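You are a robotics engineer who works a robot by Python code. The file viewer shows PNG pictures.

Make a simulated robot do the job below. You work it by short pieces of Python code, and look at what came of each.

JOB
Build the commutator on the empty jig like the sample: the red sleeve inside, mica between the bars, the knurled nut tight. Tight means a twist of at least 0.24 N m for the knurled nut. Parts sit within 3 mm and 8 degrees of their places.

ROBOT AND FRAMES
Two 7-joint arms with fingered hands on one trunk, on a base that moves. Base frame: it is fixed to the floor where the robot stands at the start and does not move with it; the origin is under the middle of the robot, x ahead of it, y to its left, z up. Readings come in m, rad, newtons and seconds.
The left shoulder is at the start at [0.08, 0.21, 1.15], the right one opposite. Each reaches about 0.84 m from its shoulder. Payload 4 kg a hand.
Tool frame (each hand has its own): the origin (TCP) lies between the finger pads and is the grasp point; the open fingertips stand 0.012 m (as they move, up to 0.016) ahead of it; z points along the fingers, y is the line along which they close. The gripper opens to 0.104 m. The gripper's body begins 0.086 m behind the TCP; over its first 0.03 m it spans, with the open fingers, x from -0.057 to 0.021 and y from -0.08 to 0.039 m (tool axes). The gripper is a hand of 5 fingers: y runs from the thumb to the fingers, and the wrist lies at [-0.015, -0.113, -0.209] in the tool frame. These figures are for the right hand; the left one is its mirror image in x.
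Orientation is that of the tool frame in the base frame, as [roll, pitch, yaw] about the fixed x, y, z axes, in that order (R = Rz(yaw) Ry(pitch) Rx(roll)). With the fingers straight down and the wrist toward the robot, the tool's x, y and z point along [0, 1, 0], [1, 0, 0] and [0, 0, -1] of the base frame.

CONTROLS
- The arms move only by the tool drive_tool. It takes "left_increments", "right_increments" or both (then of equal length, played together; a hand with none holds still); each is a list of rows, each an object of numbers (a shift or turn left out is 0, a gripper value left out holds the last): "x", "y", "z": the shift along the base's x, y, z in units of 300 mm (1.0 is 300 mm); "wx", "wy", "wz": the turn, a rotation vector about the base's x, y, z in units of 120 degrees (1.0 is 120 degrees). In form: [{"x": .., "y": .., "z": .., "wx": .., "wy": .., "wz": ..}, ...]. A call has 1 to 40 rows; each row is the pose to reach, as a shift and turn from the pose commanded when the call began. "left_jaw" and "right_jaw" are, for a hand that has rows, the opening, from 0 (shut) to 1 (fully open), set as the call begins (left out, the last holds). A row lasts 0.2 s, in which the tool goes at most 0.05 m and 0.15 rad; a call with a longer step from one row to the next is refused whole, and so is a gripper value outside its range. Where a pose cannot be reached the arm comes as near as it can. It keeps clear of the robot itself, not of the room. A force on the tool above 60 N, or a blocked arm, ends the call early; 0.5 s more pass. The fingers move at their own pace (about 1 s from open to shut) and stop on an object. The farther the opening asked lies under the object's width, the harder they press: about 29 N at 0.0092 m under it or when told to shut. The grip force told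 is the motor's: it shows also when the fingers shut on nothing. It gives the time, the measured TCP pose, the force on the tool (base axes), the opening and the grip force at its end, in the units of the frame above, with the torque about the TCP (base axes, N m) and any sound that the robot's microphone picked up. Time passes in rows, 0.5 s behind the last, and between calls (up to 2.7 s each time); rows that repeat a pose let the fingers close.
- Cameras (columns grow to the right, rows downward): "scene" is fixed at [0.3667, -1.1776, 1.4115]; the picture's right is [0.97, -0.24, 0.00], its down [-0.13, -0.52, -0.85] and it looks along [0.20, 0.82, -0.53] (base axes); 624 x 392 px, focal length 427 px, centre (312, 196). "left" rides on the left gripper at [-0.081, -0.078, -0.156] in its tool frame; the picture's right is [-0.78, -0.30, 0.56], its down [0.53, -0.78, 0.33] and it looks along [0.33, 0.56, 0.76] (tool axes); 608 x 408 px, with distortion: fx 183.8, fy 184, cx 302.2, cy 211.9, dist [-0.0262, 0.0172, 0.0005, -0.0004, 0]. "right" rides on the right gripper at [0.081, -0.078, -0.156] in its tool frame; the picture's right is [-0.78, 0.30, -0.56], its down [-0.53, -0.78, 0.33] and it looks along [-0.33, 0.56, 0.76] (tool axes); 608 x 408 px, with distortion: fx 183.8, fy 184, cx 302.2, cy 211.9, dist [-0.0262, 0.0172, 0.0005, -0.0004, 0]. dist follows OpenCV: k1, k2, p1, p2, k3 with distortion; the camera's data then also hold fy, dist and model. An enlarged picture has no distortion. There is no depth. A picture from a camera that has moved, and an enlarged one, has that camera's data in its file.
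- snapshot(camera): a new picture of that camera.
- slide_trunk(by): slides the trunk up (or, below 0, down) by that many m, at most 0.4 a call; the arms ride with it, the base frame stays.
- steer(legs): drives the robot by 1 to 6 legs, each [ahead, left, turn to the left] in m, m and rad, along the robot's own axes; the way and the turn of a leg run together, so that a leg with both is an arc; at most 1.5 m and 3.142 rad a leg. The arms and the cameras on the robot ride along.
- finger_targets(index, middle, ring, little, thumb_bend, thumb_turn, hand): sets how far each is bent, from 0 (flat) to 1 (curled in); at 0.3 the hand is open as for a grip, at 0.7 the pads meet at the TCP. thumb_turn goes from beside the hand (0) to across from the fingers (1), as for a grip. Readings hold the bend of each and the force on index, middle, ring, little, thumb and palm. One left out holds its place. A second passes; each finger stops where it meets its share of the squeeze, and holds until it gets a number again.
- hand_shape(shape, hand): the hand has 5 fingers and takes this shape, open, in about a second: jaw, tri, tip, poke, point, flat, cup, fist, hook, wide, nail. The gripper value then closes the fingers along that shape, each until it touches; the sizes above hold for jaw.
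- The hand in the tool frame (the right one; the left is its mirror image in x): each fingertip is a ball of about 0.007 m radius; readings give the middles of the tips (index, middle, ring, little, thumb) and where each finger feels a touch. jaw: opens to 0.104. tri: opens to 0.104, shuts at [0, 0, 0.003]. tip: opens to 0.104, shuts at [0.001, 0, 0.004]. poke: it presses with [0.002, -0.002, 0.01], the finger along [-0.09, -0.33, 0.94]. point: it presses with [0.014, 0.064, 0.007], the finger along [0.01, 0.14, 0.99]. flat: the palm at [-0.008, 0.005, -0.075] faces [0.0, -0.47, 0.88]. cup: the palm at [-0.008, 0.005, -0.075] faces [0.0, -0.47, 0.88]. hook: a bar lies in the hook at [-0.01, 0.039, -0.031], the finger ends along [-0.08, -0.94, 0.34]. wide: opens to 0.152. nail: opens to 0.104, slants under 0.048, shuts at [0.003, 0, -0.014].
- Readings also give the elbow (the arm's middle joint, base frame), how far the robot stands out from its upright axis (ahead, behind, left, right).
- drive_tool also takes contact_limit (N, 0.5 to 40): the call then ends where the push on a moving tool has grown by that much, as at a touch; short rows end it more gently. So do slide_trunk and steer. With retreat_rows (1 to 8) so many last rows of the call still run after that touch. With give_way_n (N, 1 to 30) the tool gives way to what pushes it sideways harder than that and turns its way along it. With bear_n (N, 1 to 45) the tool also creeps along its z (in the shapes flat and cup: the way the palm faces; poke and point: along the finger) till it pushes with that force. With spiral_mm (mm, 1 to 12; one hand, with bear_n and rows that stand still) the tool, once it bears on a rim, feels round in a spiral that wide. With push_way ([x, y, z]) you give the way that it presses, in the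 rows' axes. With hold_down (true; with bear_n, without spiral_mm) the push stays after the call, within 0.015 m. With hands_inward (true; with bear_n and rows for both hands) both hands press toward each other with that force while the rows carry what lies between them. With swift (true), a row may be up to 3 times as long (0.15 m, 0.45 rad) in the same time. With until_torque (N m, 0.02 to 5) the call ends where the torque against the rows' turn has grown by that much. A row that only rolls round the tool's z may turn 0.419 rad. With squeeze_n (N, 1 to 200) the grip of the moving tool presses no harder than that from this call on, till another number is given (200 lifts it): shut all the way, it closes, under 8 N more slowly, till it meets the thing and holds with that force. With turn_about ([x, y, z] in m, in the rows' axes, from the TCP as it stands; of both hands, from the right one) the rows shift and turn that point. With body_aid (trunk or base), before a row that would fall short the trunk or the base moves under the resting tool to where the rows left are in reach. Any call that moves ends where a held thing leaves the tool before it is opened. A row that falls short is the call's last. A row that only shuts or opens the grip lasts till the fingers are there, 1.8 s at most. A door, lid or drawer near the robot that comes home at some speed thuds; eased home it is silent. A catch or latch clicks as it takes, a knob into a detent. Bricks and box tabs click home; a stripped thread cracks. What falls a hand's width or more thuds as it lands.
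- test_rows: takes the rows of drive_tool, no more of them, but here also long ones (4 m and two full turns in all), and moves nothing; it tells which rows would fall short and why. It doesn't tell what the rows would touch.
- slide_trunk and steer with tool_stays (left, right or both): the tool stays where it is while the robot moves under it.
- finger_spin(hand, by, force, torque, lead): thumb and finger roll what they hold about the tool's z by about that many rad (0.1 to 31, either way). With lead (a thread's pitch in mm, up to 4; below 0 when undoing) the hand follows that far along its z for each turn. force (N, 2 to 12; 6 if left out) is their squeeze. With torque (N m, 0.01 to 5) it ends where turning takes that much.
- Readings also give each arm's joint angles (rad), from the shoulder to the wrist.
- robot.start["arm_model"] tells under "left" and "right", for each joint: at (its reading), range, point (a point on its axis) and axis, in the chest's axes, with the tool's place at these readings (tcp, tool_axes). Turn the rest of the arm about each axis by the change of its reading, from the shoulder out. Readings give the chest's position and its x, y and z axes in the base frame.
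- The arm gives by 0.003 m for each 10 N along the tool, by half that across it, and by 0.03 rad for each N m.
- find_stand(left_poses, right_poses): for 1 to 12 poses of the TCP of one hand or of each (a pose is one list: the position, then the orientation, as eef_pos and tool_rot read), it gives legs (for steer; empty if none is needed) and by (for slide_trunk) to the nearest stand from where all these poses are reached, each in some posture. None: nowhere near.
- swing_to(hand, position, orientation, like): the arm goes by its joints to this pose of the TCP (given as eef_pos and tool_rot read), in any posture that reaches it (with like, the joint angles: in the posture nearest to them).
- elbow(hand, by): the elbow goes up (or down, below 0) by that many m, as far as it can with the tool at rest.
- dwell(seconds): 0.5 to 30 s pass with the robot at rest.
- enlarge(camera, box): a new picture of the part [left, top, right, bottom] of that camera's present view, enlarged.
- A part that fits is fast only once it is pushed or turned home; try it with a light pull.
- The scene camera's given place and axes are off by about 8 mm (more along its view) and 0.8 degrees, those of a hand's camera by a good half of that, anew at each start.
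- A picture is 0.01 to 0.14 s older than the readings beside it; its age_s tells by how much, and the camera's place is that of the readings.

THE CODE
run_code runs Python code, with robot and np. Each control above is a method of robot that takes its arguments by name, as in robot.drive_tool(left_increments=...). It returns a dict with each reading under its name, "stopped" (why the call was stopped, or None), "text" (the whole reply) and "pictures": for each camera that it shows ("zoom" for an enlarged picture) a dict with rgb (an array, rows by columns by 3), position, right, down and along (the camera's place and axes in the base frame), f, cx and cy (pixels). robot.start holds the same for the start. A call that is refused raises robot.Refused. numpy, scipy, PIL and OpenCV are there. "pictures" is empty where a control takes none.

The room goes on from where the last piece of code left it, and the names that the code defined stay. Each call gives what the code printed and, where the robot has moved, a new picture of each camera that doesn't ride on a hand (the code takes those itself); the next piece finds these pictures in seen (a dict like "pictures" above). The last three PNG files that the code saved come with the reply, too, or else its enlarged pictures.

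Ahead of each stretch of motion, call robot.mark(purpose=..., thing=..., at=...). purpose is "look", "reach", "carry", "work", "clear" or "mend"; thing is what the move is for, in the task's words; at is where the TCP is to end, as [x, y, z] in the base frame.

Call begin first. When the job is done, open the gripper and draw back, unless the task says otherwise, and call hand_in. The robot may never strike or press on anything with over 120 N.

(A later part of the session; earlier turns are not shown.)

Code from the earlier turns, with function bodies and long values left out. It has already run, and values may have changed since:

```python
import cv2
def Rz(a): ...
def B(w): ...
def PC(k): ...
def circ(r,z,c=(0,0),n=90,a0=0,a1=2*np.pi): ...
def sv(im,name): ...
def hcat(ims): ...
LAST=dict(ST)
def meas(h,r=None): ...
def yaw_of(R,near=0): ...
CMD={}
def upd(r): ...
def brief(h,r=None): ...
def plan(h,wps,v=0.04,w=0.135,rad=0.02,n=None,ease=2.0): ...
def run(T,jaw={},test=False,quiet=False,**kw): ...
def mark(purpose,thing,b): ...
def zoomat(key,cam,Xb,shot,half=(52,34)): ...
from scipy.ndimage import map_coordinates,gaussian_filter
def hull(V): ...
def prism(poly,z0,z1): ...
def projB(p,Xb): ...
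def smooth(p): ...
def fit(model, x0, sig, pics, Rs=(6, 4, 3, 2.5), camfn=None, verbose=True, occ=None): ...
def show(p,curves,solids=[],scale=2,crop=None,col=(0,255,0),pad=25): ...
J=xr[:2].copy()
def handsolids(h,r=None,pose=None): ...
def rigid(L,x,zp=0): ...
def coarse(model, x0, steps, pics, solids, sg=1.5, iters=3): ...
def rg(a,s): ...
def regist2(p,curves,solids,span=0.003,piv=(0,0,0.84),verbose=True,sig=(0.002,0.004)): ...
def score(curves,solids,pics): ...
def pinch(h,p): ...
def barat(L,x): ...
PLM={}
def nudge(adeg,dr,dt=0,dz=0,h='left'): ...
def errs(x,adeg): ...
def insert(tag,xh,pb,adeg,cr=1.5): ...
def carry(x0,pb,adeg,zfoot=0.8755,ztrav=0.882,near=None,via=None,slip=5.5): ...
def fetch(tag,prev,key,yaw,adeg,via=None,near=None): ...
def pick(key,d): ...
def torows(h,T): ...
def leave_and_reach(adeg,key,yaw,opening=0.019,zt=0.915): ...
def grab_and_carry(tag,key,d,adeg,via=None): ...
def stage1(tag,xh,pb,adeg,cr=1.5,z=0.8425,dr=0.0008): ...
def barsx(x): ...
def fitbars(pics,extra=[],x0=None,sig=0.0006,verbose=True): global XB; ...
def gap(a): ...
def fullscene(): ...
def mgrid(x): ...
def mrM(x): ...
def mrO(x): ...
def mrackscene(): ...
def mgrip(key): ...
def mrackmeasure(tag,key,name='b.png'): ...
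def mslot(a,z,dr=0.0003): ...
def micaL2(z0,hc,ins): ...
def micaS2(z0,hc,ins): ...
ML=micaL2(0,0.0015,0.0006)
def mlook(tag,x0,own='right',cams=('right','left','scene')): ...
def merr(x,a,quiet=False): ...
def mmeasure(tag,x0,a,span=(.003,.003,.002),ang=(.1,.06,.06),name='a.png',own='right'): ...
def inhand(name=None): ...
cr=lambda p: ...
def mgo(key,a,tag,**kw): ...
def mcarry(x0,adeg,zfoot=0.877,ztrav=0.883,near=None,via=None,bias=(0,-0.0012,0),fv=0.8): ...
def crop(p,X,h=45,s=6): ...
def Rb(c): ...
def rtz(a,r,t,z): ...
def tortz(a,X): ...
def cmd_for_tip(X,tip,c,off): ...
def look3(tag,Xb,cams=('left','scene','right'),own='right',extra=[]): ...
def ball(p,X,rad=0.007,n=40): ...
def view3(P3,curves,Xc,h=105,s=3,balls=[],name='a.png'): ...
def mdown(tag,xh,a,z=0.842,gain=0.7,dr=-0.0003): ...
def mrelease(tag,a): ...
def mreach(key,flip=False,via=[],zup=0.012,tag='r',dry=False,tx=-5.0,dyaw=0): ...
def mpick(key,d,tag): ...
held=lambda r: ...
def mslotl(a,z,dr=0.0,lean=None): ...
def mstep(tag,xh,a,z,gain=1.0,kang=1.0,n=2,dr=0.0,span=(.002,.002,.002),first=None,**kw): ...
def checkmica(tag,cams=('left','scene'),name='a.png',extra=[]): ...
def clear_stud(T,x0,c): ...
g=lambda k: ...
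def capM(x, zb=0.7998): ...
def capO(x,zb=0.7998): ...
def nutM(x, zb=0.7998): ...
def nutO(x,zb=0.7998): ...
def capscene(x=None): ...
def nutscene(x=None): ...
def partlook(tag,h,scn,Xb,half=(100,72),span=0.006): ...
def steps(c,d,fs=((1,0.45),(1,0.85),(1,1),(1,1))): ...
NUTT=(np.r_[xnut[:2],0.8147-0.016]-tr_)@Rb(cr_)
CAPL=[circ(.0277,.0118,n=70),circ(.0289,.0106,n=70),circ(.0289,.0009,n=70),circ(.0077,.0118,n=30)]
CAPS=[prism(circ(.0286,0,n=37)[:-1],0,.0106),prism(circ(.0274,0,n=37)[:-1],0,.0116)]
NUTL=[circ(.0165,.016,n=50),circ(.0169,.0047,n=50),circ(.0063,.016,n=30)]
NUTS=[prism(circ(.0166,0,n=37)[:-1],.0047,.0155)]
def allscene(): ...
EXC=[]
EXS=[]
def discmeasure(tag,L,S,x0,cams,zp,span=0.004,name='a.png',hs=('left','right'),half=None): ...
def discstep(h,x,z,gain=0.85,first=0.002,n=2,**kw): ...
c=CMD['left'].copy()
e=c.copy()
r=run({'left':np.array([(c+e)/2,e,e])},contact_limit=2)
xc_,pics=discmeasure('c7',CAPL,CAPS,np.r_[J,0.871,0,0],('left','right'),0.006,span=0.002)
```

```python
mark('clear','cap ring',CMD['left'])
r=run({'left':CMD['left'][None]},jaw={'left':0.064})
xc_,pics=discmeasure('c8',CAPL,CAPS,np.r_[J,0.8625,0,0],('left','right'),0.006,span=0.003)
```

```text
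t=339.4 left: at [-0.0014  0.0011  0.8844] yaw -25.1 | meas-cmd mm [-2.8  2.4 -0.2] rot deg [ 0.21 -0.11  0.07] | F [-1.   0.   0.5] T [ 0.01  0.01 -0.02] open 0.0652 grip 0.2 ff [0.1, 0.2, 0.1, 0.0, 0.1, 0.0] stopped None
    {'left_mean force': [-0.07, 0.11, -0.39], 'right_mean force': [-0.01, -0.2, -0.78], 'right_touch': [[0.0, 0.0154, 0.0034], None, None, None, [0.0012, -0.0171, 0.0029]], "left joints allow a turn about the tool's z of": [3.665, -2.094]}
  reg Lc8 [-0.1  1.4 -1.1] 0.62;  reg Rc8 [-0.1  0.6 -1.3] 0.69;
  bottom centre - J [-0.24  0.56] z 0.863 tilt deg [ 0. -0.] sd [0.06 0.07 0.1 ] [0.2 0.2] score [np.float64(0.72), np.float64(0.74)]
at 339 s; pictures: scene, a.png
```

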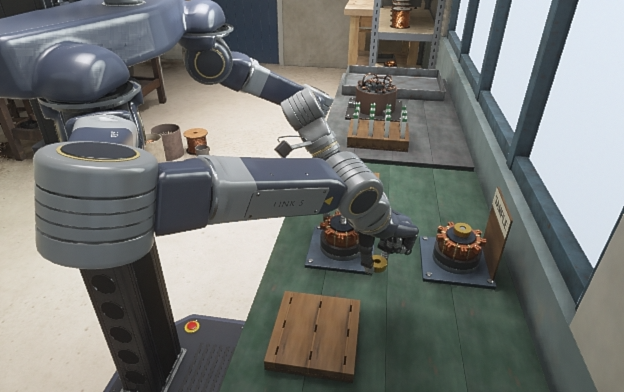

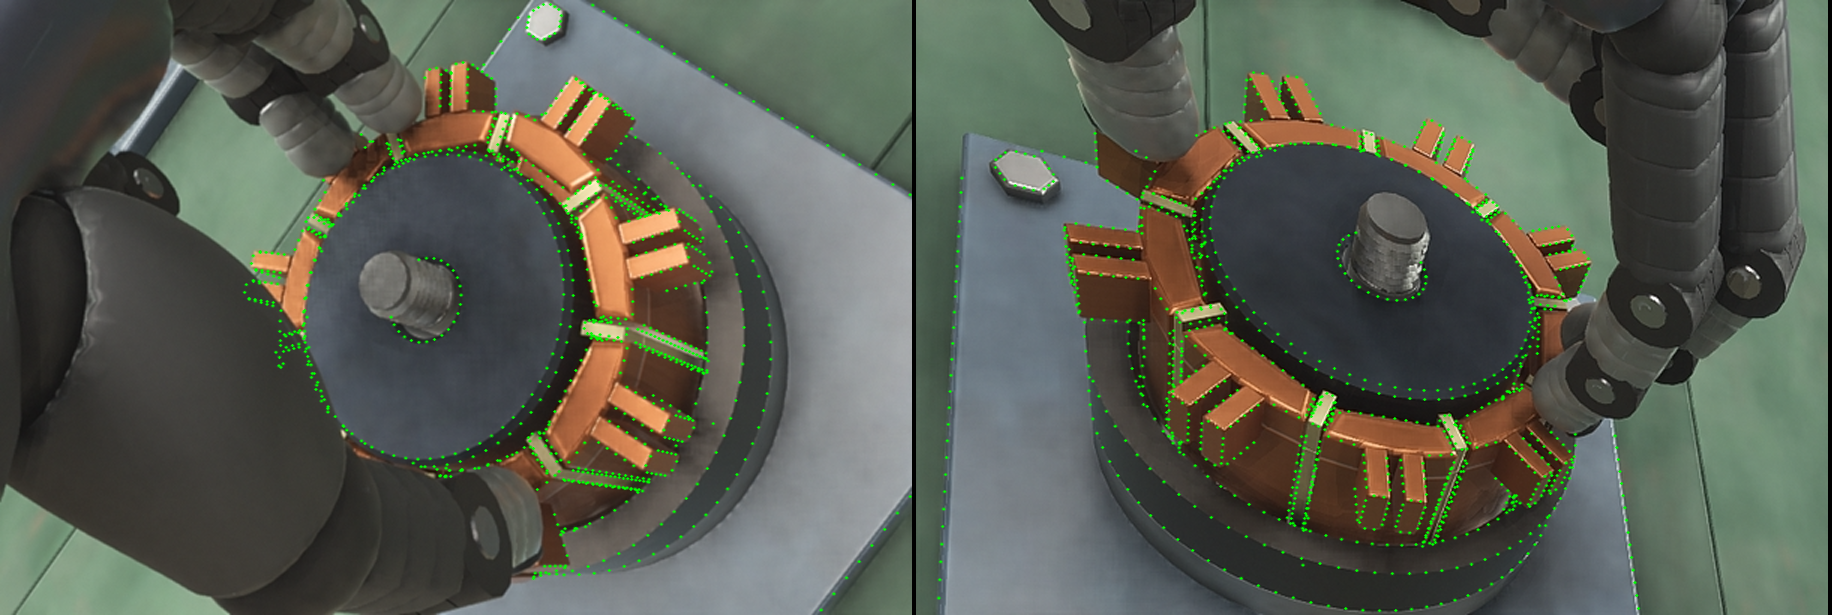

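```python
XCAP=xc_.copy();EXC=rigid(CAPL,XCAP,0.006);EXS=[hull(c) for c in rigid(CAPS,XCAP,0.006)]
# thread pitch from the earlier free view of the stud
for k in('Lk1','Lq1'):
    p=regist2(PC(k),*fullscene(),verbose=False);o=B(p['position']);d=(o[:2]-J)/np.linalg.norm(o[:2]-J)
    im=smooth(p).mean(-1) if False else np.ascontiguousarray(p['rgb']).astype(np.float32).mean(-1)
    zs=np.arange(0.872,0.889,0.00005);rows=[]
    for a in np.radians(np.arange(-50,51,2)):
        dd=Rz(a)[:2,:2]@d;uv=projB(p,np.c_[np.tile(J+0.006*dd,(len(zs),1)),zs]);rows.append(map_coordinates(im,uv.T[::-1],order=1))
    U=np.array(rows).T[::-1];
    best=[]
    for per in np.arange(0.0008,0.003,0.00002):
        m=(zs>0.8755)&(zs<0.886);v=np.array(rows)[:,m];v=v-gaussian_filter(v,(0,25));best.append((np.abs(v@np.exp(2j*np.pi*zs[m]/per)).mean(),per))
    print(k,sorted(best)[-3:])
    if k=='Lk1':U0=U
a=cv2.resize(np.clip(U0,0,255).astype(np.uint8),(408,680));sv(np.dstack([a]*3),'a.png')
c=CMD['right'];Xn0=c[:3]+[-0.0005,0.001,0.0005]+Rb(c)@NUTT
zoomat('Rn5','right',Xn0+[0,0,0.01],'Rn5',(40,30));p=PC('Rn5');so=handsolids('right')
at=lambda L,x:rigid(L,x,0.011);oc=lambda x:so+[hull(c) for c in at(NUTS,x)]
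x=coarse(lambda x:at(NUTL,x),np.r_[Xn0,0,0],[rg(.003,.001)]*3+[rg(.08,.04)]*2,[p],oc(np.r_[Xn0,0,0]),sg=2)
x,sd=fit(lambda x:at(NUTL,x),x,[.001,.001,.001,.05,.05],[p],Rs=(5,4,3,2.5),occ=oc)
tcp=pinch('right',p)-Rb(c)@np.array([0.0005,0,0.0038]);bot=at([np.zeros((1,3))],x)[0][0]
print('nut bottom in tool',((bot-tcp)@Rb(c)*1000).round(1),'tilt',np.degrees(x[3:]).round(1),np.degrees(sd[3:]).round(1))
sv(show(p,at(NUTL,x),oc(x),1.5),'b.png')
```

```text
Lk1 [(np.float64(1582.5859407855187), np.float64(0.0017200000000000023)), (np.float64(1602.8809947902134), np.float64(0.0017600000000000024)), (np.float64(1605.505917383543), np.float64(0.0017400000000000024))]
Lq1 [(np.float64(1624.515239941408), np.float64(0.0017200000000000023)), (np.float64(1643.001852969219), np.float64(0.0017600000000000024)), (np.float64(1646.1260794159998), np.float64(0.0017400000000000024))]
  fit [(83, 0.26)]
nut bottom in tool [ 0.7 -1.3 14.3] tilt [-1.  0.] [0.6 0.4]
at 339 s; pictures: a.png, b.png
```

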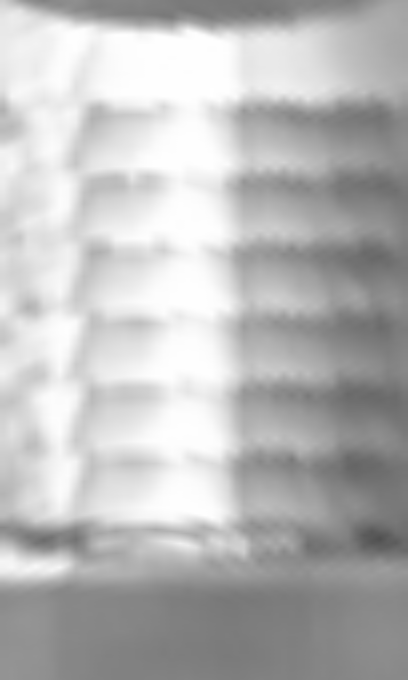

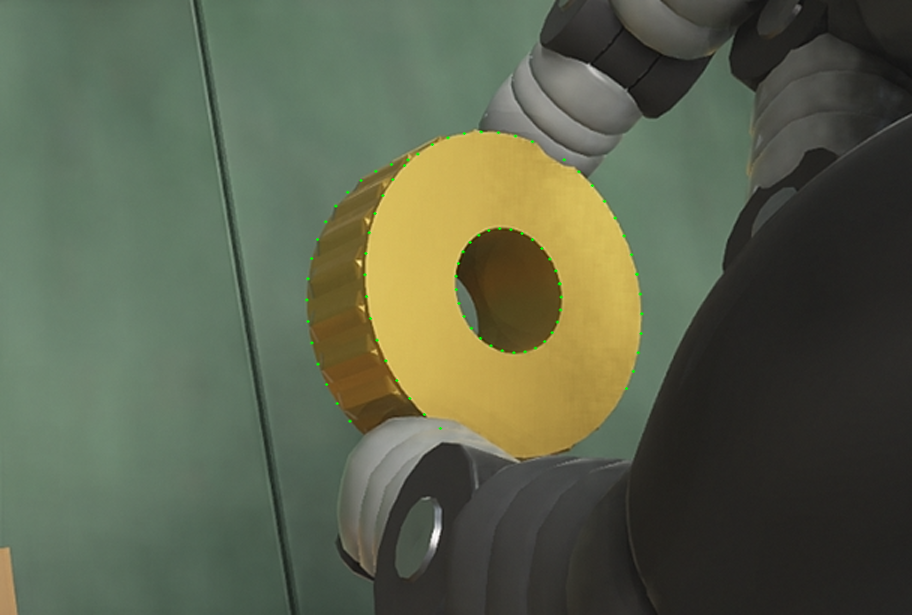

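```python
NUTT=(bot-tcp)@Rb(c)
cl=CMD['left'].copy();cr_=CMD['right'].copy()
el=np.array([0.04,0.24,0.92,np.radians(-25),0,0])
er=np.array([0,0,0,np.radians(48),0,0]);er[:3]=np.r_[J,0.8935]-Rb(er)@NUTT-[-0.0004,0.0008,0.0003]
TL=plan('left',[[*cl[:2],0.912],el],v=0.04,rad=0.012)
TR=plan('right',[[er[0]+0.012,er[1]-0.024,er[2]+0.009,er[3]],er],v=0.028,rad=0.02)
TR=np.vstack([cr_[None]]*3+[TR,TR[-1:]]);print(len(TL),len(TR));print(np.c_[TR[:,:3],np.vstack([TL]+[TL[-1:]]*9)[:len(TR),:3]].round(3))
tr=run({'right':TR,'left':TL},test=True);print(tr)
if tr==['every row is in reach']:
    mark('carry','knurled nut',er-[0,0,0.008,0,0,0])
    r=run({'right':TR,'left':TL})
    xn_,pics=discmeasure('n6',NUTL,NUTS,np.r_[J,0.8935,0,0],('right','left','scene'),0.011)
```

```text
8 12
[[ 0.075 -0.15   0.905  0.002 -0.001  0.904]
 [ 0.075 -0.15   0.905  0.007  0.033  0.913]
 [ 0.075 -0.15   0.905  0.013  0.07   0.914]
 [ 0.07  -0.139  0.906  0.019  0.108  0.916]
 [ 0.059 -0.117  0.908  0.025  0.146  0.917]
 [ 0.049 -0.096  0.91   0.031  0.183  0.918]
 [ 0.038 -0.074  0.912  0.037  0.221  0.919]
 [ 0.028 -0.052  0.914  0.04   0.24   0.92 ]
 [ 0.018 -0.03   0.915  0.04   0.24   0.92 ]
 [ 0.007 -0.009  0.911  0.04   0.24   0.92 ]
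 [ 0.002  0.001  0.907  0.04   0.24   0.92 ]
 [ 0.002  0.001  0.907  0.04   0.24   0.92 ]]
['every row is in reach']
t=343.1 right: at [-0.0003  0.0023  0.9096] yaw 48.2 | meas-cmd mm [-2.2  1.2  2.1] rot deg [ 0.26 -0.   -0.16] | F [-0.3 -0.1 -1.4] T [ 0.   -0.01 -0.01] open 0.0287 grip 6.0 ff [5.1, 0.0, 0.0, 0.0, 5.2, 0.1] stopped None
    {'right_touch': [[-0.0002, 0.0145, 0.004], None, None, None, [0.0014, -0.0167, 0.003]], "left joints allow a turn about the tool's z of": [3.142, -2.618], "right joints allow a turn about the tool's z of": [2.443, -3.316]}
t=343.1 left: at [0.0372 0.2421 0.9196] yaw -25.1 | meas-cmd mm [-2.8  2.1 -0.4] rot deg [ 0.09 -0.11  0.07] | F [0.4 0.3 0.3] T [ 0.02 -0.   -0.03] open 0.0644 grip 0.1 ff [0.0, 0.1, 0.0, 0.0, 0.1, 0.1] stopped None
    {'right_touch': [[-0.0002, 0.0145, 0.004], None, None, None, [0.0014, -0.0167, 0.003]], "left joints allow a turn about the tool's z of": [3.142, -2.618], "right joints allow a turn about the tool's z of": [2.443, -3.316]}
  reg Rn6 [-0.9  0.3 -0.1] 0.75;  reg Ln6 [-1.1  0.4 -0.8] 0.68;  reg Sn6 [ 0.1  0.8 -0.6] 0.74;
  bottom centre - J [-0.16  1.5 ] z 0.8934 tilt deg [-0.5  0.3] sd [0.05 0.06 0.06] [0.3 0.3] score [np.float64(0.88), np.float64(0.87), np.float64(0.83)]
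at 343 s; pictures: scene, a.png
```

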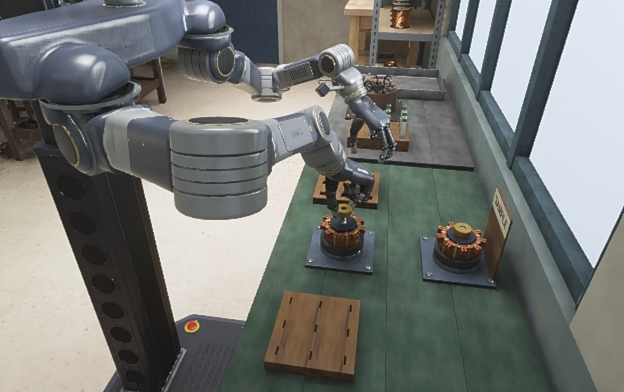

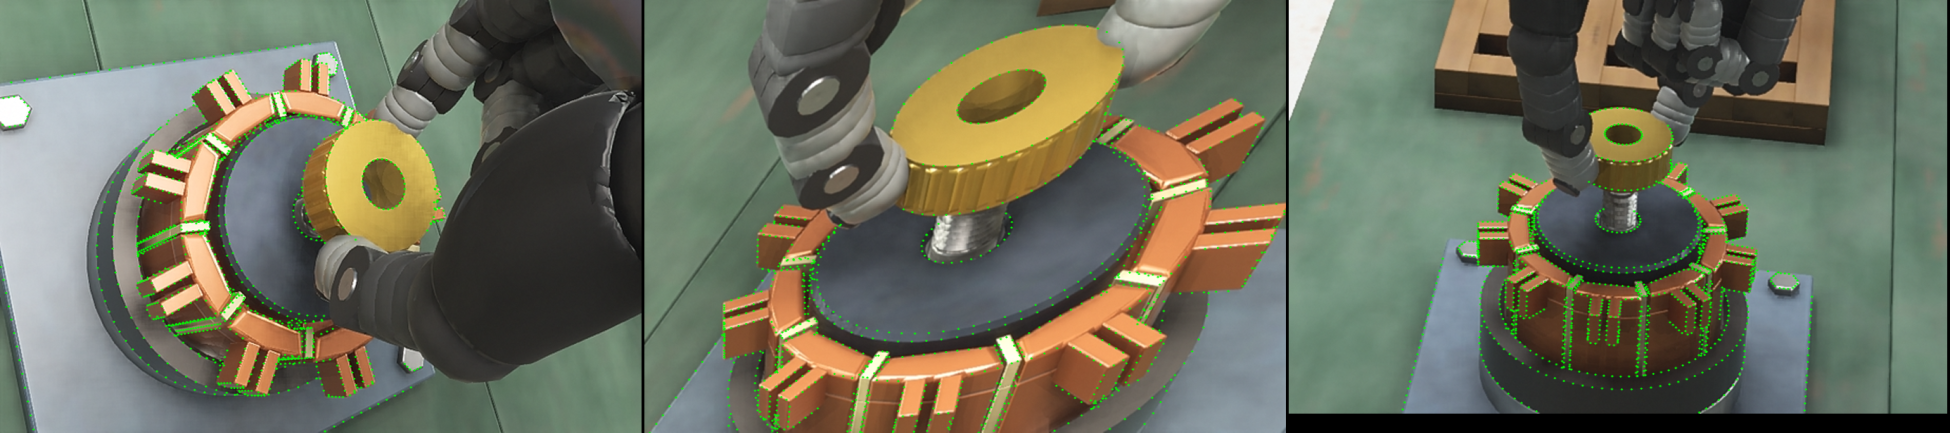

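```python
c=CMD['right'].copy();e=c.copy();e[:2]+=0.8*(J-xn_[:2]);e[2]+=0.8895-xn_[2]
r=run({'right':np.array([e,e])})
xn_,pics=discmeasure('n7',NUTL,NUTS,np.r_[J,0.8895,0,0],('right','left','scene'),0.011,span=0.002,half=(46,32))
```

```text
t=343.5 right: at [0.0023 0.002  0.9046] yaw 48.3 | meas-cmd mm [0.3 2.2 1. ] rot deg [ 0.26 -0.   -0.27] | F [-0.1  0.5 -0.9] T [0.   0.   0.01] open 0.0287 grip 5.7 ff [5.1, 0.0, 0.0, 0.1, 5.1, 0.0] stopped None
    {'right_touch': [[-0.0002, 0.0152, 0.0031], None, None, None, [-0.0001, -0.0164, 0.0033]], "right joints allow a turn about the tool's z of": [2.443, -3.316]}
  reg Rn7 [-0.1 -0.2 -1.3] 0.63;  reg Ln7 [-1.   0.3 -0.9] 0.52;  reg Sn7 [-0.   1.1 -0.8] 0.71;
  bottom centre - J [ 0.18 -0.2 ] z 0.8895 tilt deg [-0.8  0.3] sd [0.04 0.05 0.05] [0.3 0.2] score [np.float64(0.81), np.float64(0.71), np.float64(0.71)]
at 344 s; pictures: scene, a.png
```

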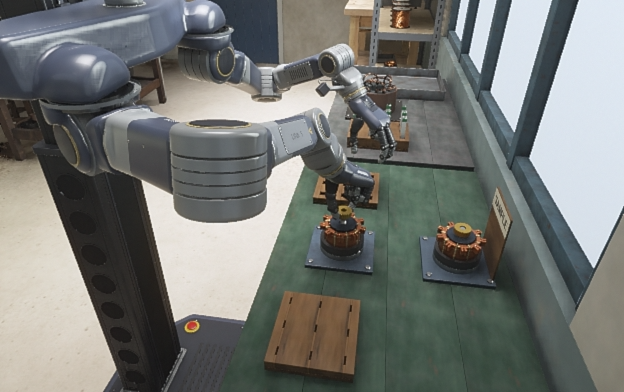

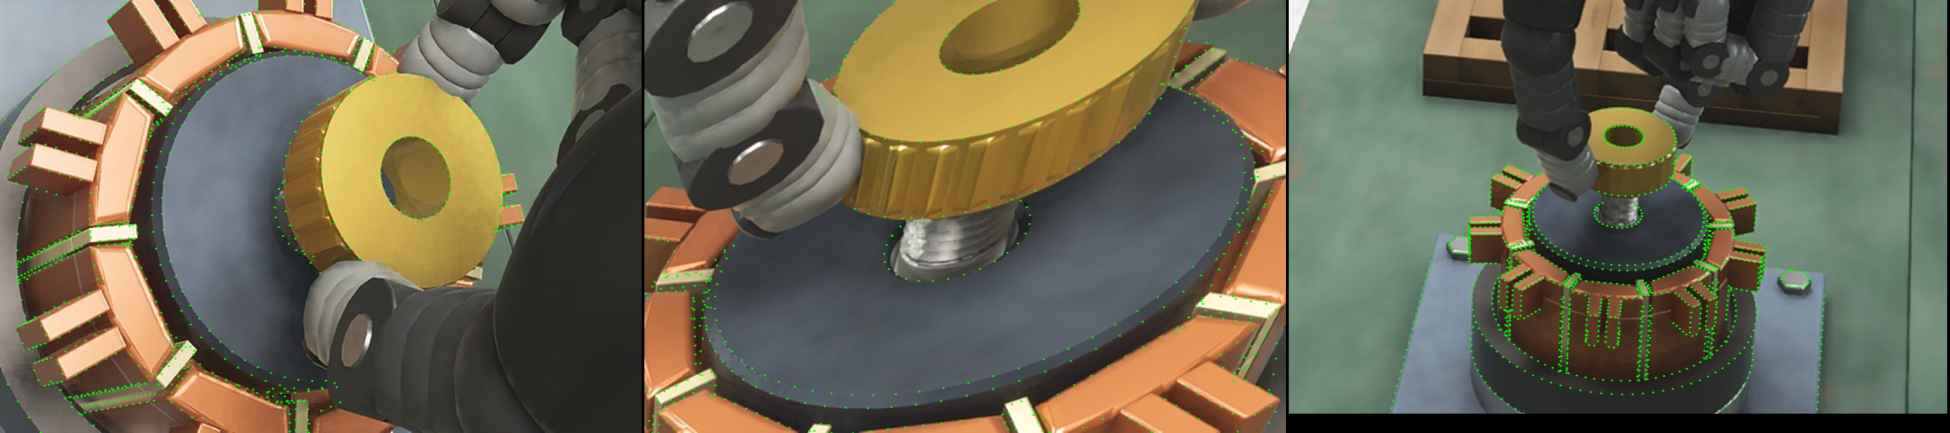

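```python
c=CMD['right'].copy();CPRE=c.copy()
T=np.array([c-[0,0,0.0015*(k+1),0,0,0] for k in range(7)])
r=run({'right':T},contact_limit=2.5)
print(r['text'][-600:] if r['stopped'] else '')
xn_,pics=discmeasure('n8',NUTL,NUTS,np.r_[J,0.8895+(B(np.array(r['right_eef_pos']))[2]-0.9046),0,0],('right','left','scene'),0.011,span=0.003,half=(52,36))
```

```text
t=345.4 right: at [0.0011 0.0007 0.8971] yaw 48.3 | meas-cmd mm [0. 0. 0.] rot deg [ 0.26 -0.   -0.27] | F [-0.7  1.  -1.2] T [ 0.   -0.03  0.  ] open 0.0287 grip 6.1 ff [5.8, 0.1, 0.0, 0.0, 4.8, 0.0] stopped stopped in row 7 (right hand): the force on the tool changed by as much as was asked; the commanded pose now lies on the row's line, as far along as the tool got
    {'right_touch': [[0.0, 0.0151, 0.0037], None, None, None, [0.0003, -0.0169, 0.003]], "right joints allow a turn about the tool's z of": [2.443, -3.316], 'stopped in row 7 (right hand)': "the force on the tool changed by as much as was asked; the commanded pose now lies on the row's line, as far along as the tool got"}
ight_joint angles: [0.541, 1.716, -1.831, 1.944, 1.148, -0.761, 0.796]
right_elbow: [0.3708, -0.7888, 1.196]
right joints allow a turn about the tool's z of: [2.443, -3.316]
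trunk travel left (down, up): [-0.52, 0.32]
robot x, y, heading: [0.2172, -0.3148, -0.399]
stands out: [0.535, 0.27, 0.544, 0.448]
chest position: [0.2197, -0.3156, 1.1476]
chest axes: [[0.9211, -0.3893, -0.0025], [0.3893, 0.9211, -0.0008], [0.0026, -0.0003, 1.0]]
stopped in row 7 (right hand): the force on the tool changed by as much as was asked; the commanded pose now lies on the row's line, as far along as the tool got
  reg Rn8 [-1.4  0.3 -0.8] 0.66;  reg Ln8 [-1.   0.4 -0.8] 0.58;  reg Sn8 [ 0.1  0.8 -0.5] 0.73;
  bottom centre - J [ 0.08 -0.04] z 0.8817 tilt deg [-0.1  0.1] sd [0.04 0.05 0.05] [0.3 0.3] score [np.float64(0.85), np.float64(0.82), np.float64(0.85)]
at 345 s; pictures: scene, a.png
```

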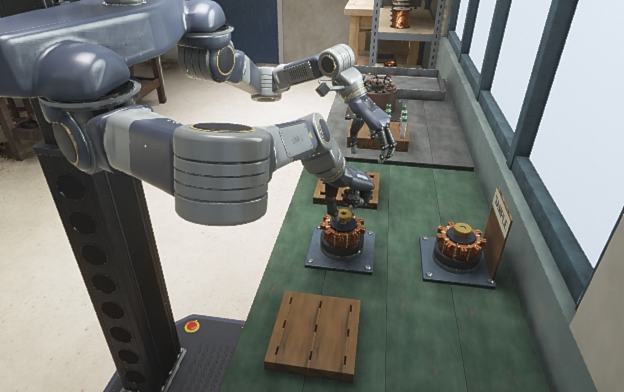

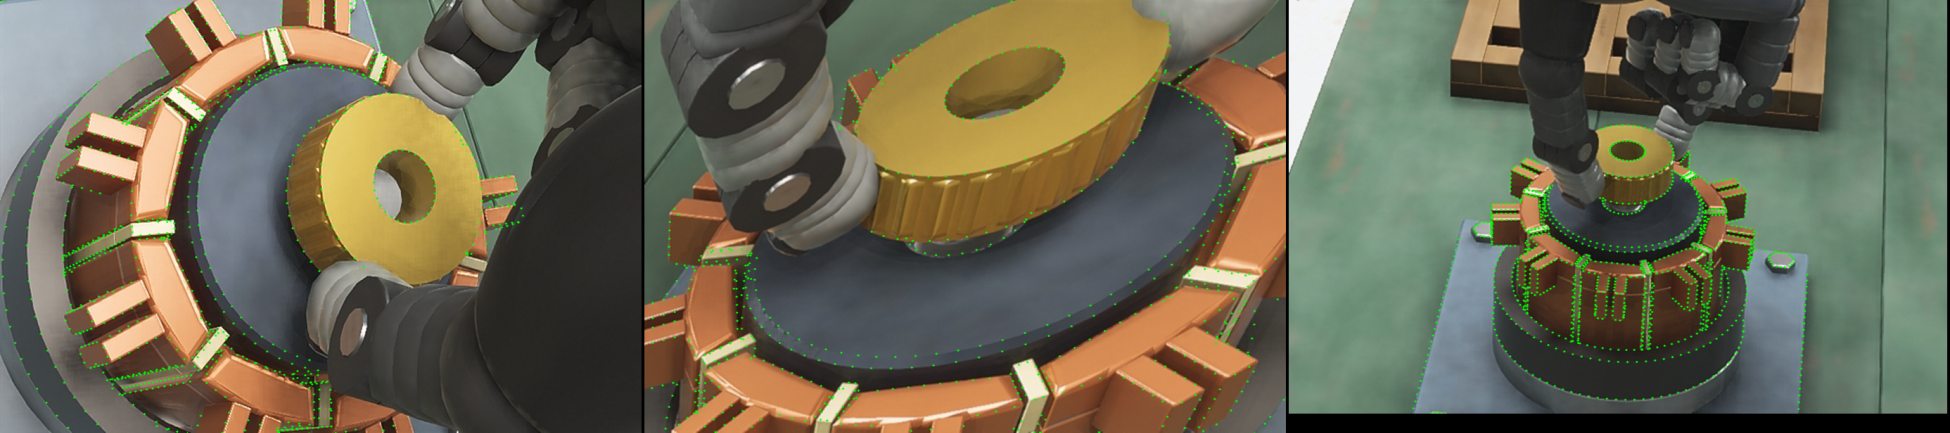

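```python
mark('work','knurled nut',CMD['right']-[0,0,0.007,0,0,0])
def spin(**kw):
    t0=LAST['t'];r=upd(robot.finger_spin(hand='right',**kw));p,R=meas('right',r);CMD['right'][:3]=B(p);CMD['right'][3]=yaw_of(R,CMD['right'][3]);brief('right',r)
    print([l for l in r['text'].split('\n') if not l.startswith(('left_','right_','chest','stands','robot x','trunk','t:'))],r['right_fingertips'],'dt',round(r['t']-t0,1));return r
r=spin(by=6.3,force=6,torque=0.1,lead=1.75)
xn_,pics=discmeasure('n9',NUTL,NUTS,np.r_[J,0.8805,0,0],('right','left','scene'),0.011,span=0.002,half=(52,36))
```

```text
t=363.9 right: at [0.0007 0.0005 0.8981] yaw 48.2 | meas-cmd mm [0. 0. 0.] rot deg [ 0.26 -0.   -0.  ] | F [-0.4 -0.2  0.3] T [-0.01 -0.01  0.  ] open 0.0352 grip 0.1 ff [0.0, 0.0, 0.1, 0.1, 0.1, 0.0] stopped None
    {'fingers rolled': 6.283, 'strokes': 9}
['fingers rolled: 6.283', 'strokes: 9'] [[0.0073, 0.0244, 0.0042], [-0.0089, -0.0032, -0.0509], [-0.0255, -0.0062, -0.0571], [-0.0371, -0.0067, -0.0639], [-0.007, -0.0244, 0.0022]] dt 18.5
  reg Rn9 [-1.9  0.9 -2. ] 0.67;  reg Ln9 [-1.   0.2 -1. ] 0.6;  reg Sn9 [ 0.1  0.8 -0.5] 0.74;
  bottom centre - J [0.09 0.02] z 0.8794 tilt deg [0. 0.] sd [0.04 0.04 0.05] [0.2 0.2] score [np.float64(0.84), np.float64(0.84), np.float64(0.86)]
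at 364 s; pictures: scene, a.png
```

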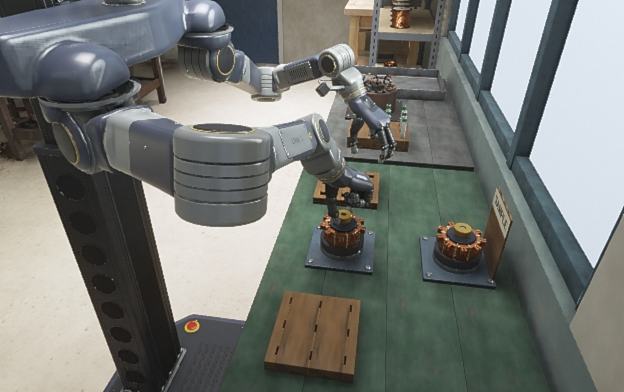

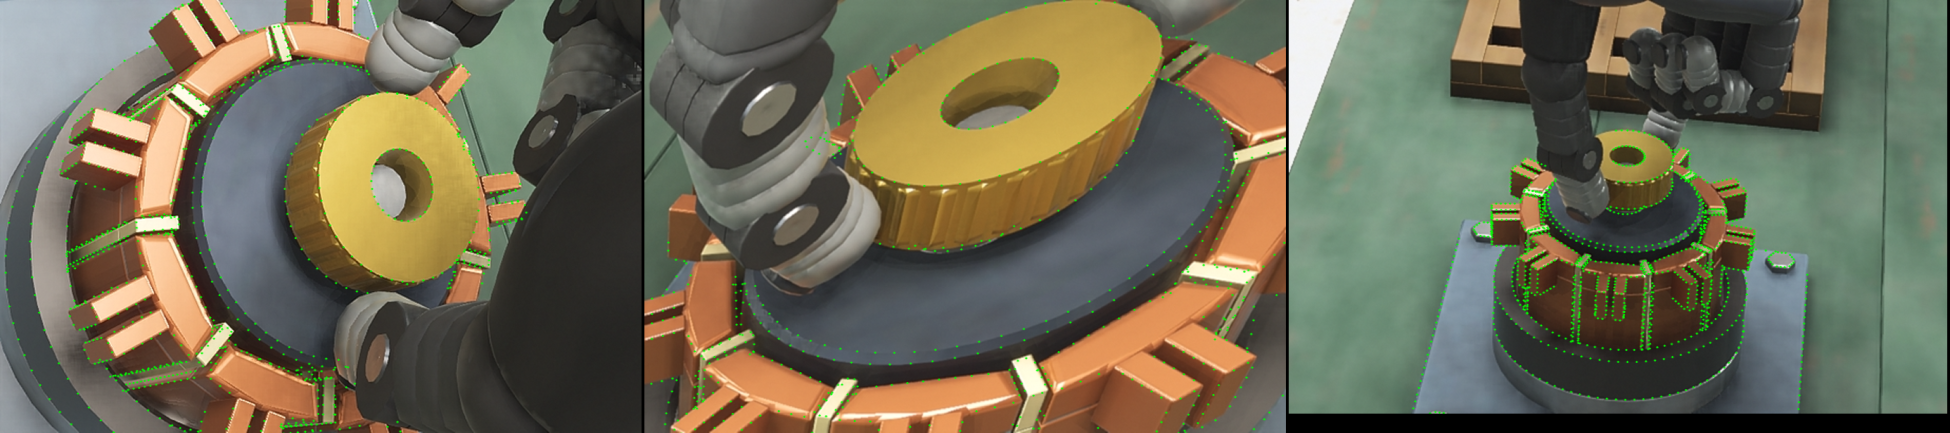

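```python
def tipsonnut(pics,x):
    c=CMD['right'];tcp=pinch('right',pics[0])-Rb(c)@np.array([0.0005,0,0.0038]);tips=tcp+np.array(LAST['right_fingertips'])[[0,4]]@Rb(c).T
    print('tcp',tcp.round(4),'tcp-J in tool',((tcp-np.r_[J,tcp[2]])@Rb(c)*1000).round(1)[:2],'tips above nut bottom',((tips[:,2]-x[2])*1000).round(1));return tcp,tips
tcp,tips=tipsonnut(pics,xn_)
p8=regist2(PC('Rn8'),*allscene(),verbose=False);print(pinch('right',p8)+[0,0,0.0038])
sv(hcat([show(p,[ball(p,t) for t in tips],[],1.5) for p in pics[1:]]),'a.png')
```

```text
tcp [0.0011 0.0008 0.8953] tcp-J in tool [-1.1  0.3] tips above nut bottom [11.6 13.6]
[0.0013 0.0017 0.8962]
at 364 s; pictures: a.png
```

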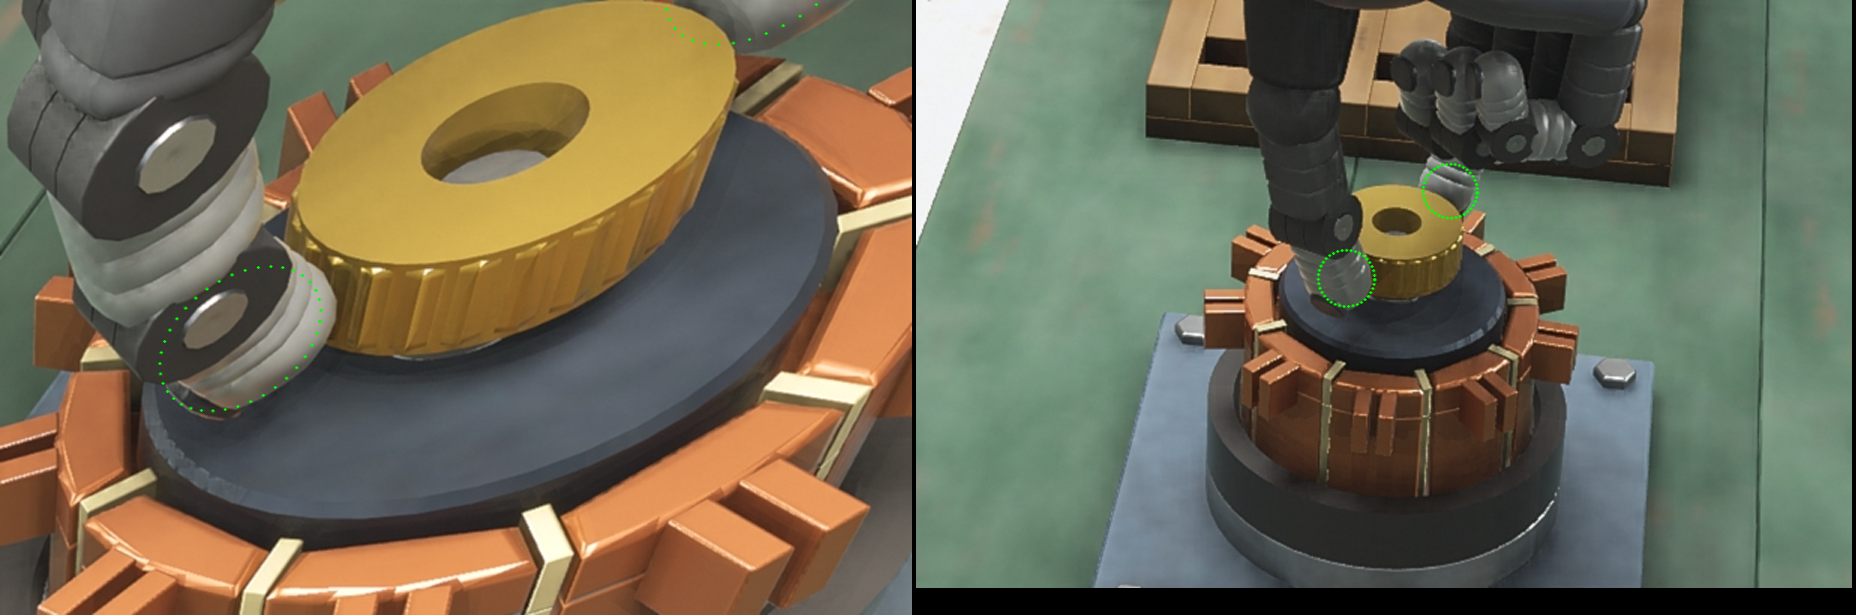

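```python
r=spin(by=13.6,force=6,torque=0.1,lead=2.75)
xn_,pics=discmeasure('n10',NUTL,NUTS,np.r_[J,0.875,0,0],('right','left','scene'),0.011,span=0.002,half=(52,36))
tcp,tips=tipsonnut(pics,xn_)
```

```text
t=406.1 right: at [0.0011 0.0001 0.8904] yaw 48.0 | meas-cmd mm [0. 0. 0.] rot deg [0.15 0.17 0.  ] | F [ 0.4  0.2 -0.5] T [0.01 0.   0.  ] open 0.0344 grip 0.2 ff [0.0, 0.0, 0.1, 0.0, 0.1, 0.0] stopped None
    {'left_mean force': [0.25, -0.03, -0.08], 'right_mean force': [-0.48, -0.35, 0.1], 'fingers rolled': 13.561, 'strokes': 20}
['fingers rolled: 13.561', 'strokes: 20'] [[0.008, 0.024, 0.0044], [-0.0078, -0.0028, -0.0508], [-0.0239, -0.0066, -0.059], [-0.0361, -0.0068, -0.065], [-0.0076, -0.0235, 0.0032]] dt 42.2
  reg Rn10 [-0.5  0.9 -1.3] 0.58;  reg Ln10 [-1.2  0.6 -0.6] 0.53;  reg Sn10 [ 0.1  0.7 -0.5] 0.73;
  bottom centre - J [-0.04 -0.05] z 0.8746 tilt deg [0.1 0.1] sd [0.04 0.04 0.05] [0.2 0.2] score [np.float64(0.81), np.float64(0.83), np.float64(0.83)]
tcp [0.0011 0.0004 0.8883] tcp-J in tool [-1.3 -0. ] tips above nut bottom [ 9.3 10.5]
at 406 s; pictures: scene, a.png
```

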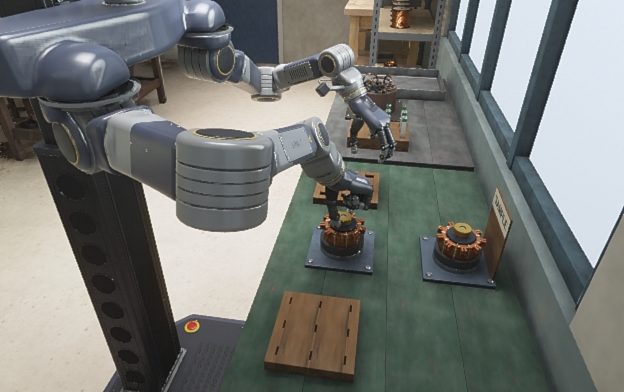

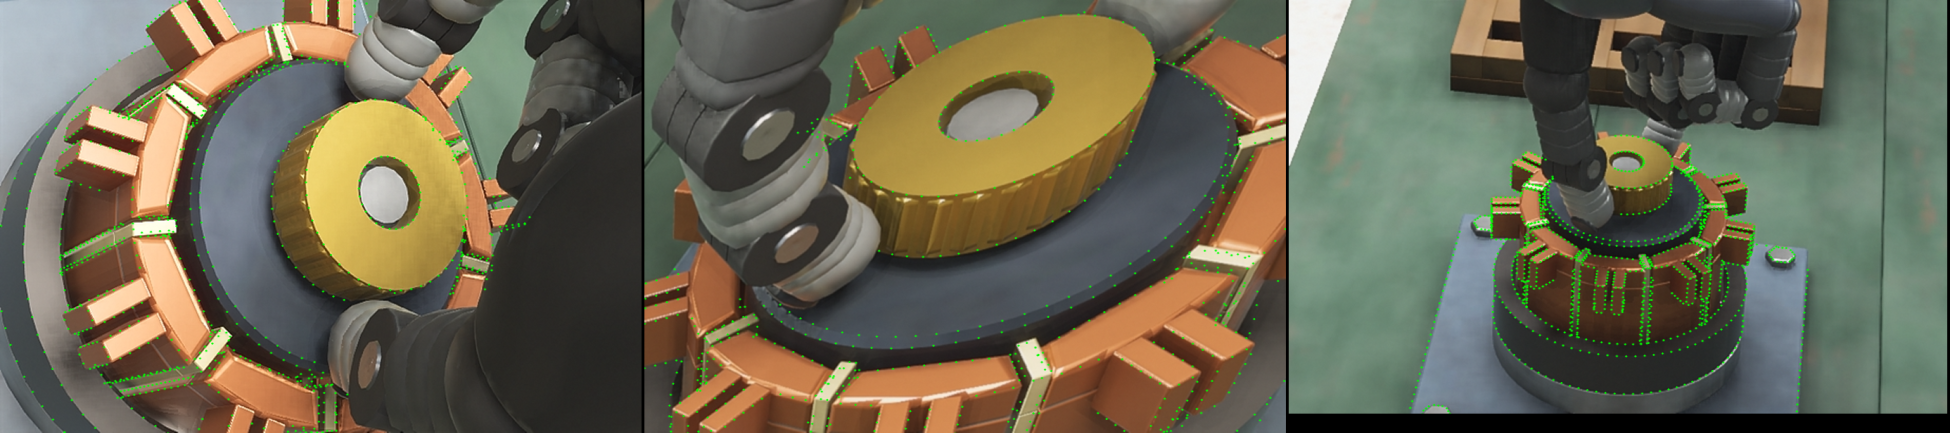

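```python
c=CMD['right'].copy();e=c.copy();e[:3]+=Rb(c)@[0.0008,0,-0.0014]
mark('work','knurled nut',e)
r=run({'right':e[None]});print(r['right_fingertips'])
xn_,pics=discmeasure('n11',NUTL,NUTS,np.r_[J,0.8746,0,0],('right','left','scene'),0.011,span=0.002,half=(52,36),name=None)
tcp,tips=tipsonnut(pics,xn_)
if 0.0095<(tips[:,2]-xn_[2]).min() and (tips[:,2]-xn_[2]).max()<0.0138 and max(r['right_finger forces'])<1:
    r=spin(by=3.0,force=10,torque=0.35,lead=0.5)
    xn_,pics=discmeasure('n12',NUTL,NUTS,np.r_[J,0.8746,0,0],('right','left','scene'),0.011,span=0.002,half=(52,36))
    tcp,tips=tipsonnut(pics,xn_)
```

```text
t=406.6 right: at [-0.0004  0.002   0.8913] yaw 48.0 | meas-cmd mm [-0.9  1.4 -0.5] rot deg [0.15 0.17 0.  ] | F [ 0.2 -0.9  0.9] T [ 0.    0.   -0.01] open 0.0385 grip 0.2 ff [0.0, 0.0, 0.0, 0.0, 0.0, 0.0] stopped None
    {"right joints allow a turn about the tool's z of": [2.443, -3.316]}
[[-0.0002, 0.0264, 0.0049], [-0.0071, -0.0041, -0.0476], [-0.0254, -0.0072, -0.0557], [-0.0363, -0.0096, -0.0622], [0.0004, -0.0268, 0.0029]]
  reg Rn11 [-0.3 -0.9 -1.7] 0.6;  reg Ln11 [-0.9 -0.2 -1.5] 0.42;  reg Sn11 [ 0.1  0.8 -0.5] 0.71;
  bottom centre - J [-0.16 -0.01] z 0.8745 tilt deg [0.1 0.6] sd [0.08 0.06 0.1 ] [0.4 0.4] score [np.float64(0.85), np.float64(0.82)]
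tcp [0.0009 0.002  0.8896] tcp-J in tool [-0.2  1. ] tips above nut bottom [10.2 12.2]
t=426.8 right: at [0.0155 0.0094 0.8927] yaw -56.2 | meas-cmd mm [0. 0. 0.] rot deg [-0.09 -0.11  0.  ] | F [ 0.7  0.3 -0.1] T [ 0.03 -0.01  0.  ] open 0.0385 grip 0.1 ff [0.0, 0.0, 0.1, 0.0, 0.0, 0.1] stopped None
    {'left_mean force': [-0.08, -0.22, 0.0], 'right_mean force': [0.47, 0.02, 0.08], 'fingers rolled': 3.002, 'strokes': 4}
['fingers rolled: 3.002', 'strokes: 4'] [[-0.0002, 0.0264, 0.0049], [-0.0071, -0.0041, -0.0476], [-0.0254, -0.0072, -0.0557], [-0.0365, -0.0076, -0.0609], [0.0004, -0.0268, 0.0029]] dt 20.2
  reg Rn12 [ 0.9  2.5 -1.7] 0.52;  reg Ln12 [-0.8 -0.4 -1.8] 0.43;  reg Sn12 [ 0.2  1.4 -1.1] 0.68;
  bottom centre - J [-0.59 -0.06] z 0.8743 tilt deg [-0.2  1.7] sd [0.08 0.13 0.1 ] [0.7 0.6] score [np.float64(0.71), np.float64(0.63)]
tcp [0.0144 0.01   0.8887] tcp-J in tool [16.7  0.7] tips above nut bottom [ 9.5 11.5]
at 427 s; pictures: scene, a.png
```

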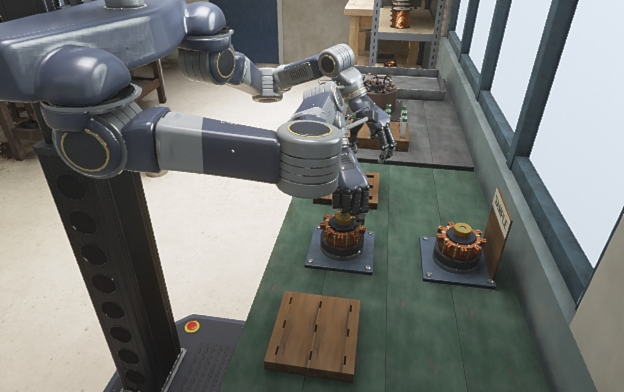

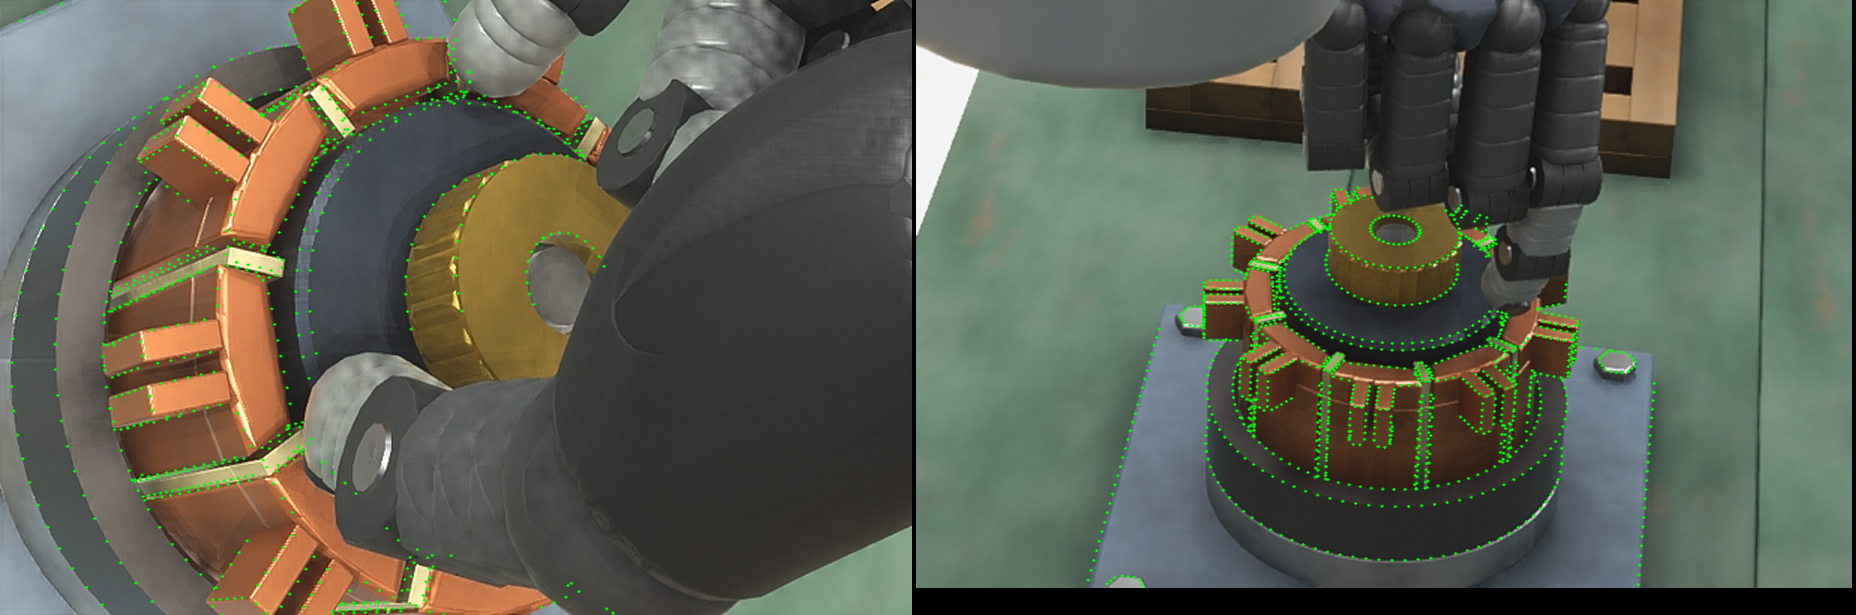

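```python
print(LAST['text'])
P3,so=look3('t1',[0,0,0.875],cams=('left','scene'),extra=EXS+[hull(c) for c in rigid(NUTS,np.r_[J,0.8745,0,0],0.011)])
sv(hcat([cv2.resize(np.ascontiguousarray(p['rgb']).astype(np.uint8),None,fx=1.5,fy=1.5,interpolation=cv2.INTER_CUBIC) for p in P3]),'a.png')
```

```text
t: 426.8
left_eef_pos: [0.7379, -0.2716, 0.9196]
left_tool_rot: [-3.14, 0.002, 0.731]
left_ft_force: [-0.4, 0.1, -0.1]
left_mean force: [-0.08, -0.22, 0.0]
left_torque: [-0.02, -0.04, 0.02]
left_opening: 0.0644
left_grasp_force: 0.0
left_shape: tri
left_bend: [0.45, 0.45, 0.95, 0.96, 0.45, 0.99]
left_finger forces: [0.0, 0.0, 0.0, 0.0, 0.0, 0.0]
left_fingertips: [[-0.0082, 0.0386, 0.005], [0.0082, 0.0388, 0.0034], [0.0246, -0.0072, -0.0569], [0.0353, -0.008, -0.0618], [0.0, -0.0399, 0.0026]]
left_joint angles: [1.243, 1.112, -1.288, 1.963, 1.134, -1.344, 0.133]
left_elbow: [0.5365, 0.0593, 1.0017]
right_eef_pos: [0.6266, -0.4776, 0.8927]
right_tool_rot: [3.14, 0.002, 0.187]
right_ft_force: [0.8, 0.0, -0.1]
right_mean force: [0.47, 0.02, 0.08]
right_torque: [0.02, -0.02, 0.0]
right_opening: 0.0385
right_grasp_force: 0.1
right_shape: tip
right_bend: [0.54, 0.93, 0.95, 0.96, 0.53, 1.0]
right_finger forces: [0.0, 0.0, 0.1, 0.0, 0.0, 0.1]
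right_fingertips: [[-0.0002, 0.0264, 0.0049], [-0.0071, -0.0041, -0.0476], [-0.0254, -0.0072, -0.0557], [-0.0365, -0.0076, -0.0609], [0.0004, -0.0268, 0.0029]]
right_joint angles: [-0.089, 1.513, -1.651, 1.471, 1.138, -2.016, 2.477]
right_elbow: [0.4858, -0.6503, 1.1241]
trunk travel left (down, up): [-0.52, 0.32]
robot x, y, heading: [0.2172, -0.3149, -0.399]
stands out: [0.535, 0.27, 0.546, 0.279]
chest position: [0.2206, -0.3142, 1.1414]
chest axes: [[0.9211, -0.3893, -0.0025], [0.3893, 0.9211, -0.0012], [0.0028, 0.0001, 1.0]]
fingers rolled: 3.002
strokes: 4
  reg mm [-1.   -0.22 -1.42] deg [-0.02 -0.02  0.77] score 0.59
  reg mm [ 0.2   1.4  -1.04] deg [-0.06  0.02  0.63] score 0.68
at 427 s; pictures: a.png
```

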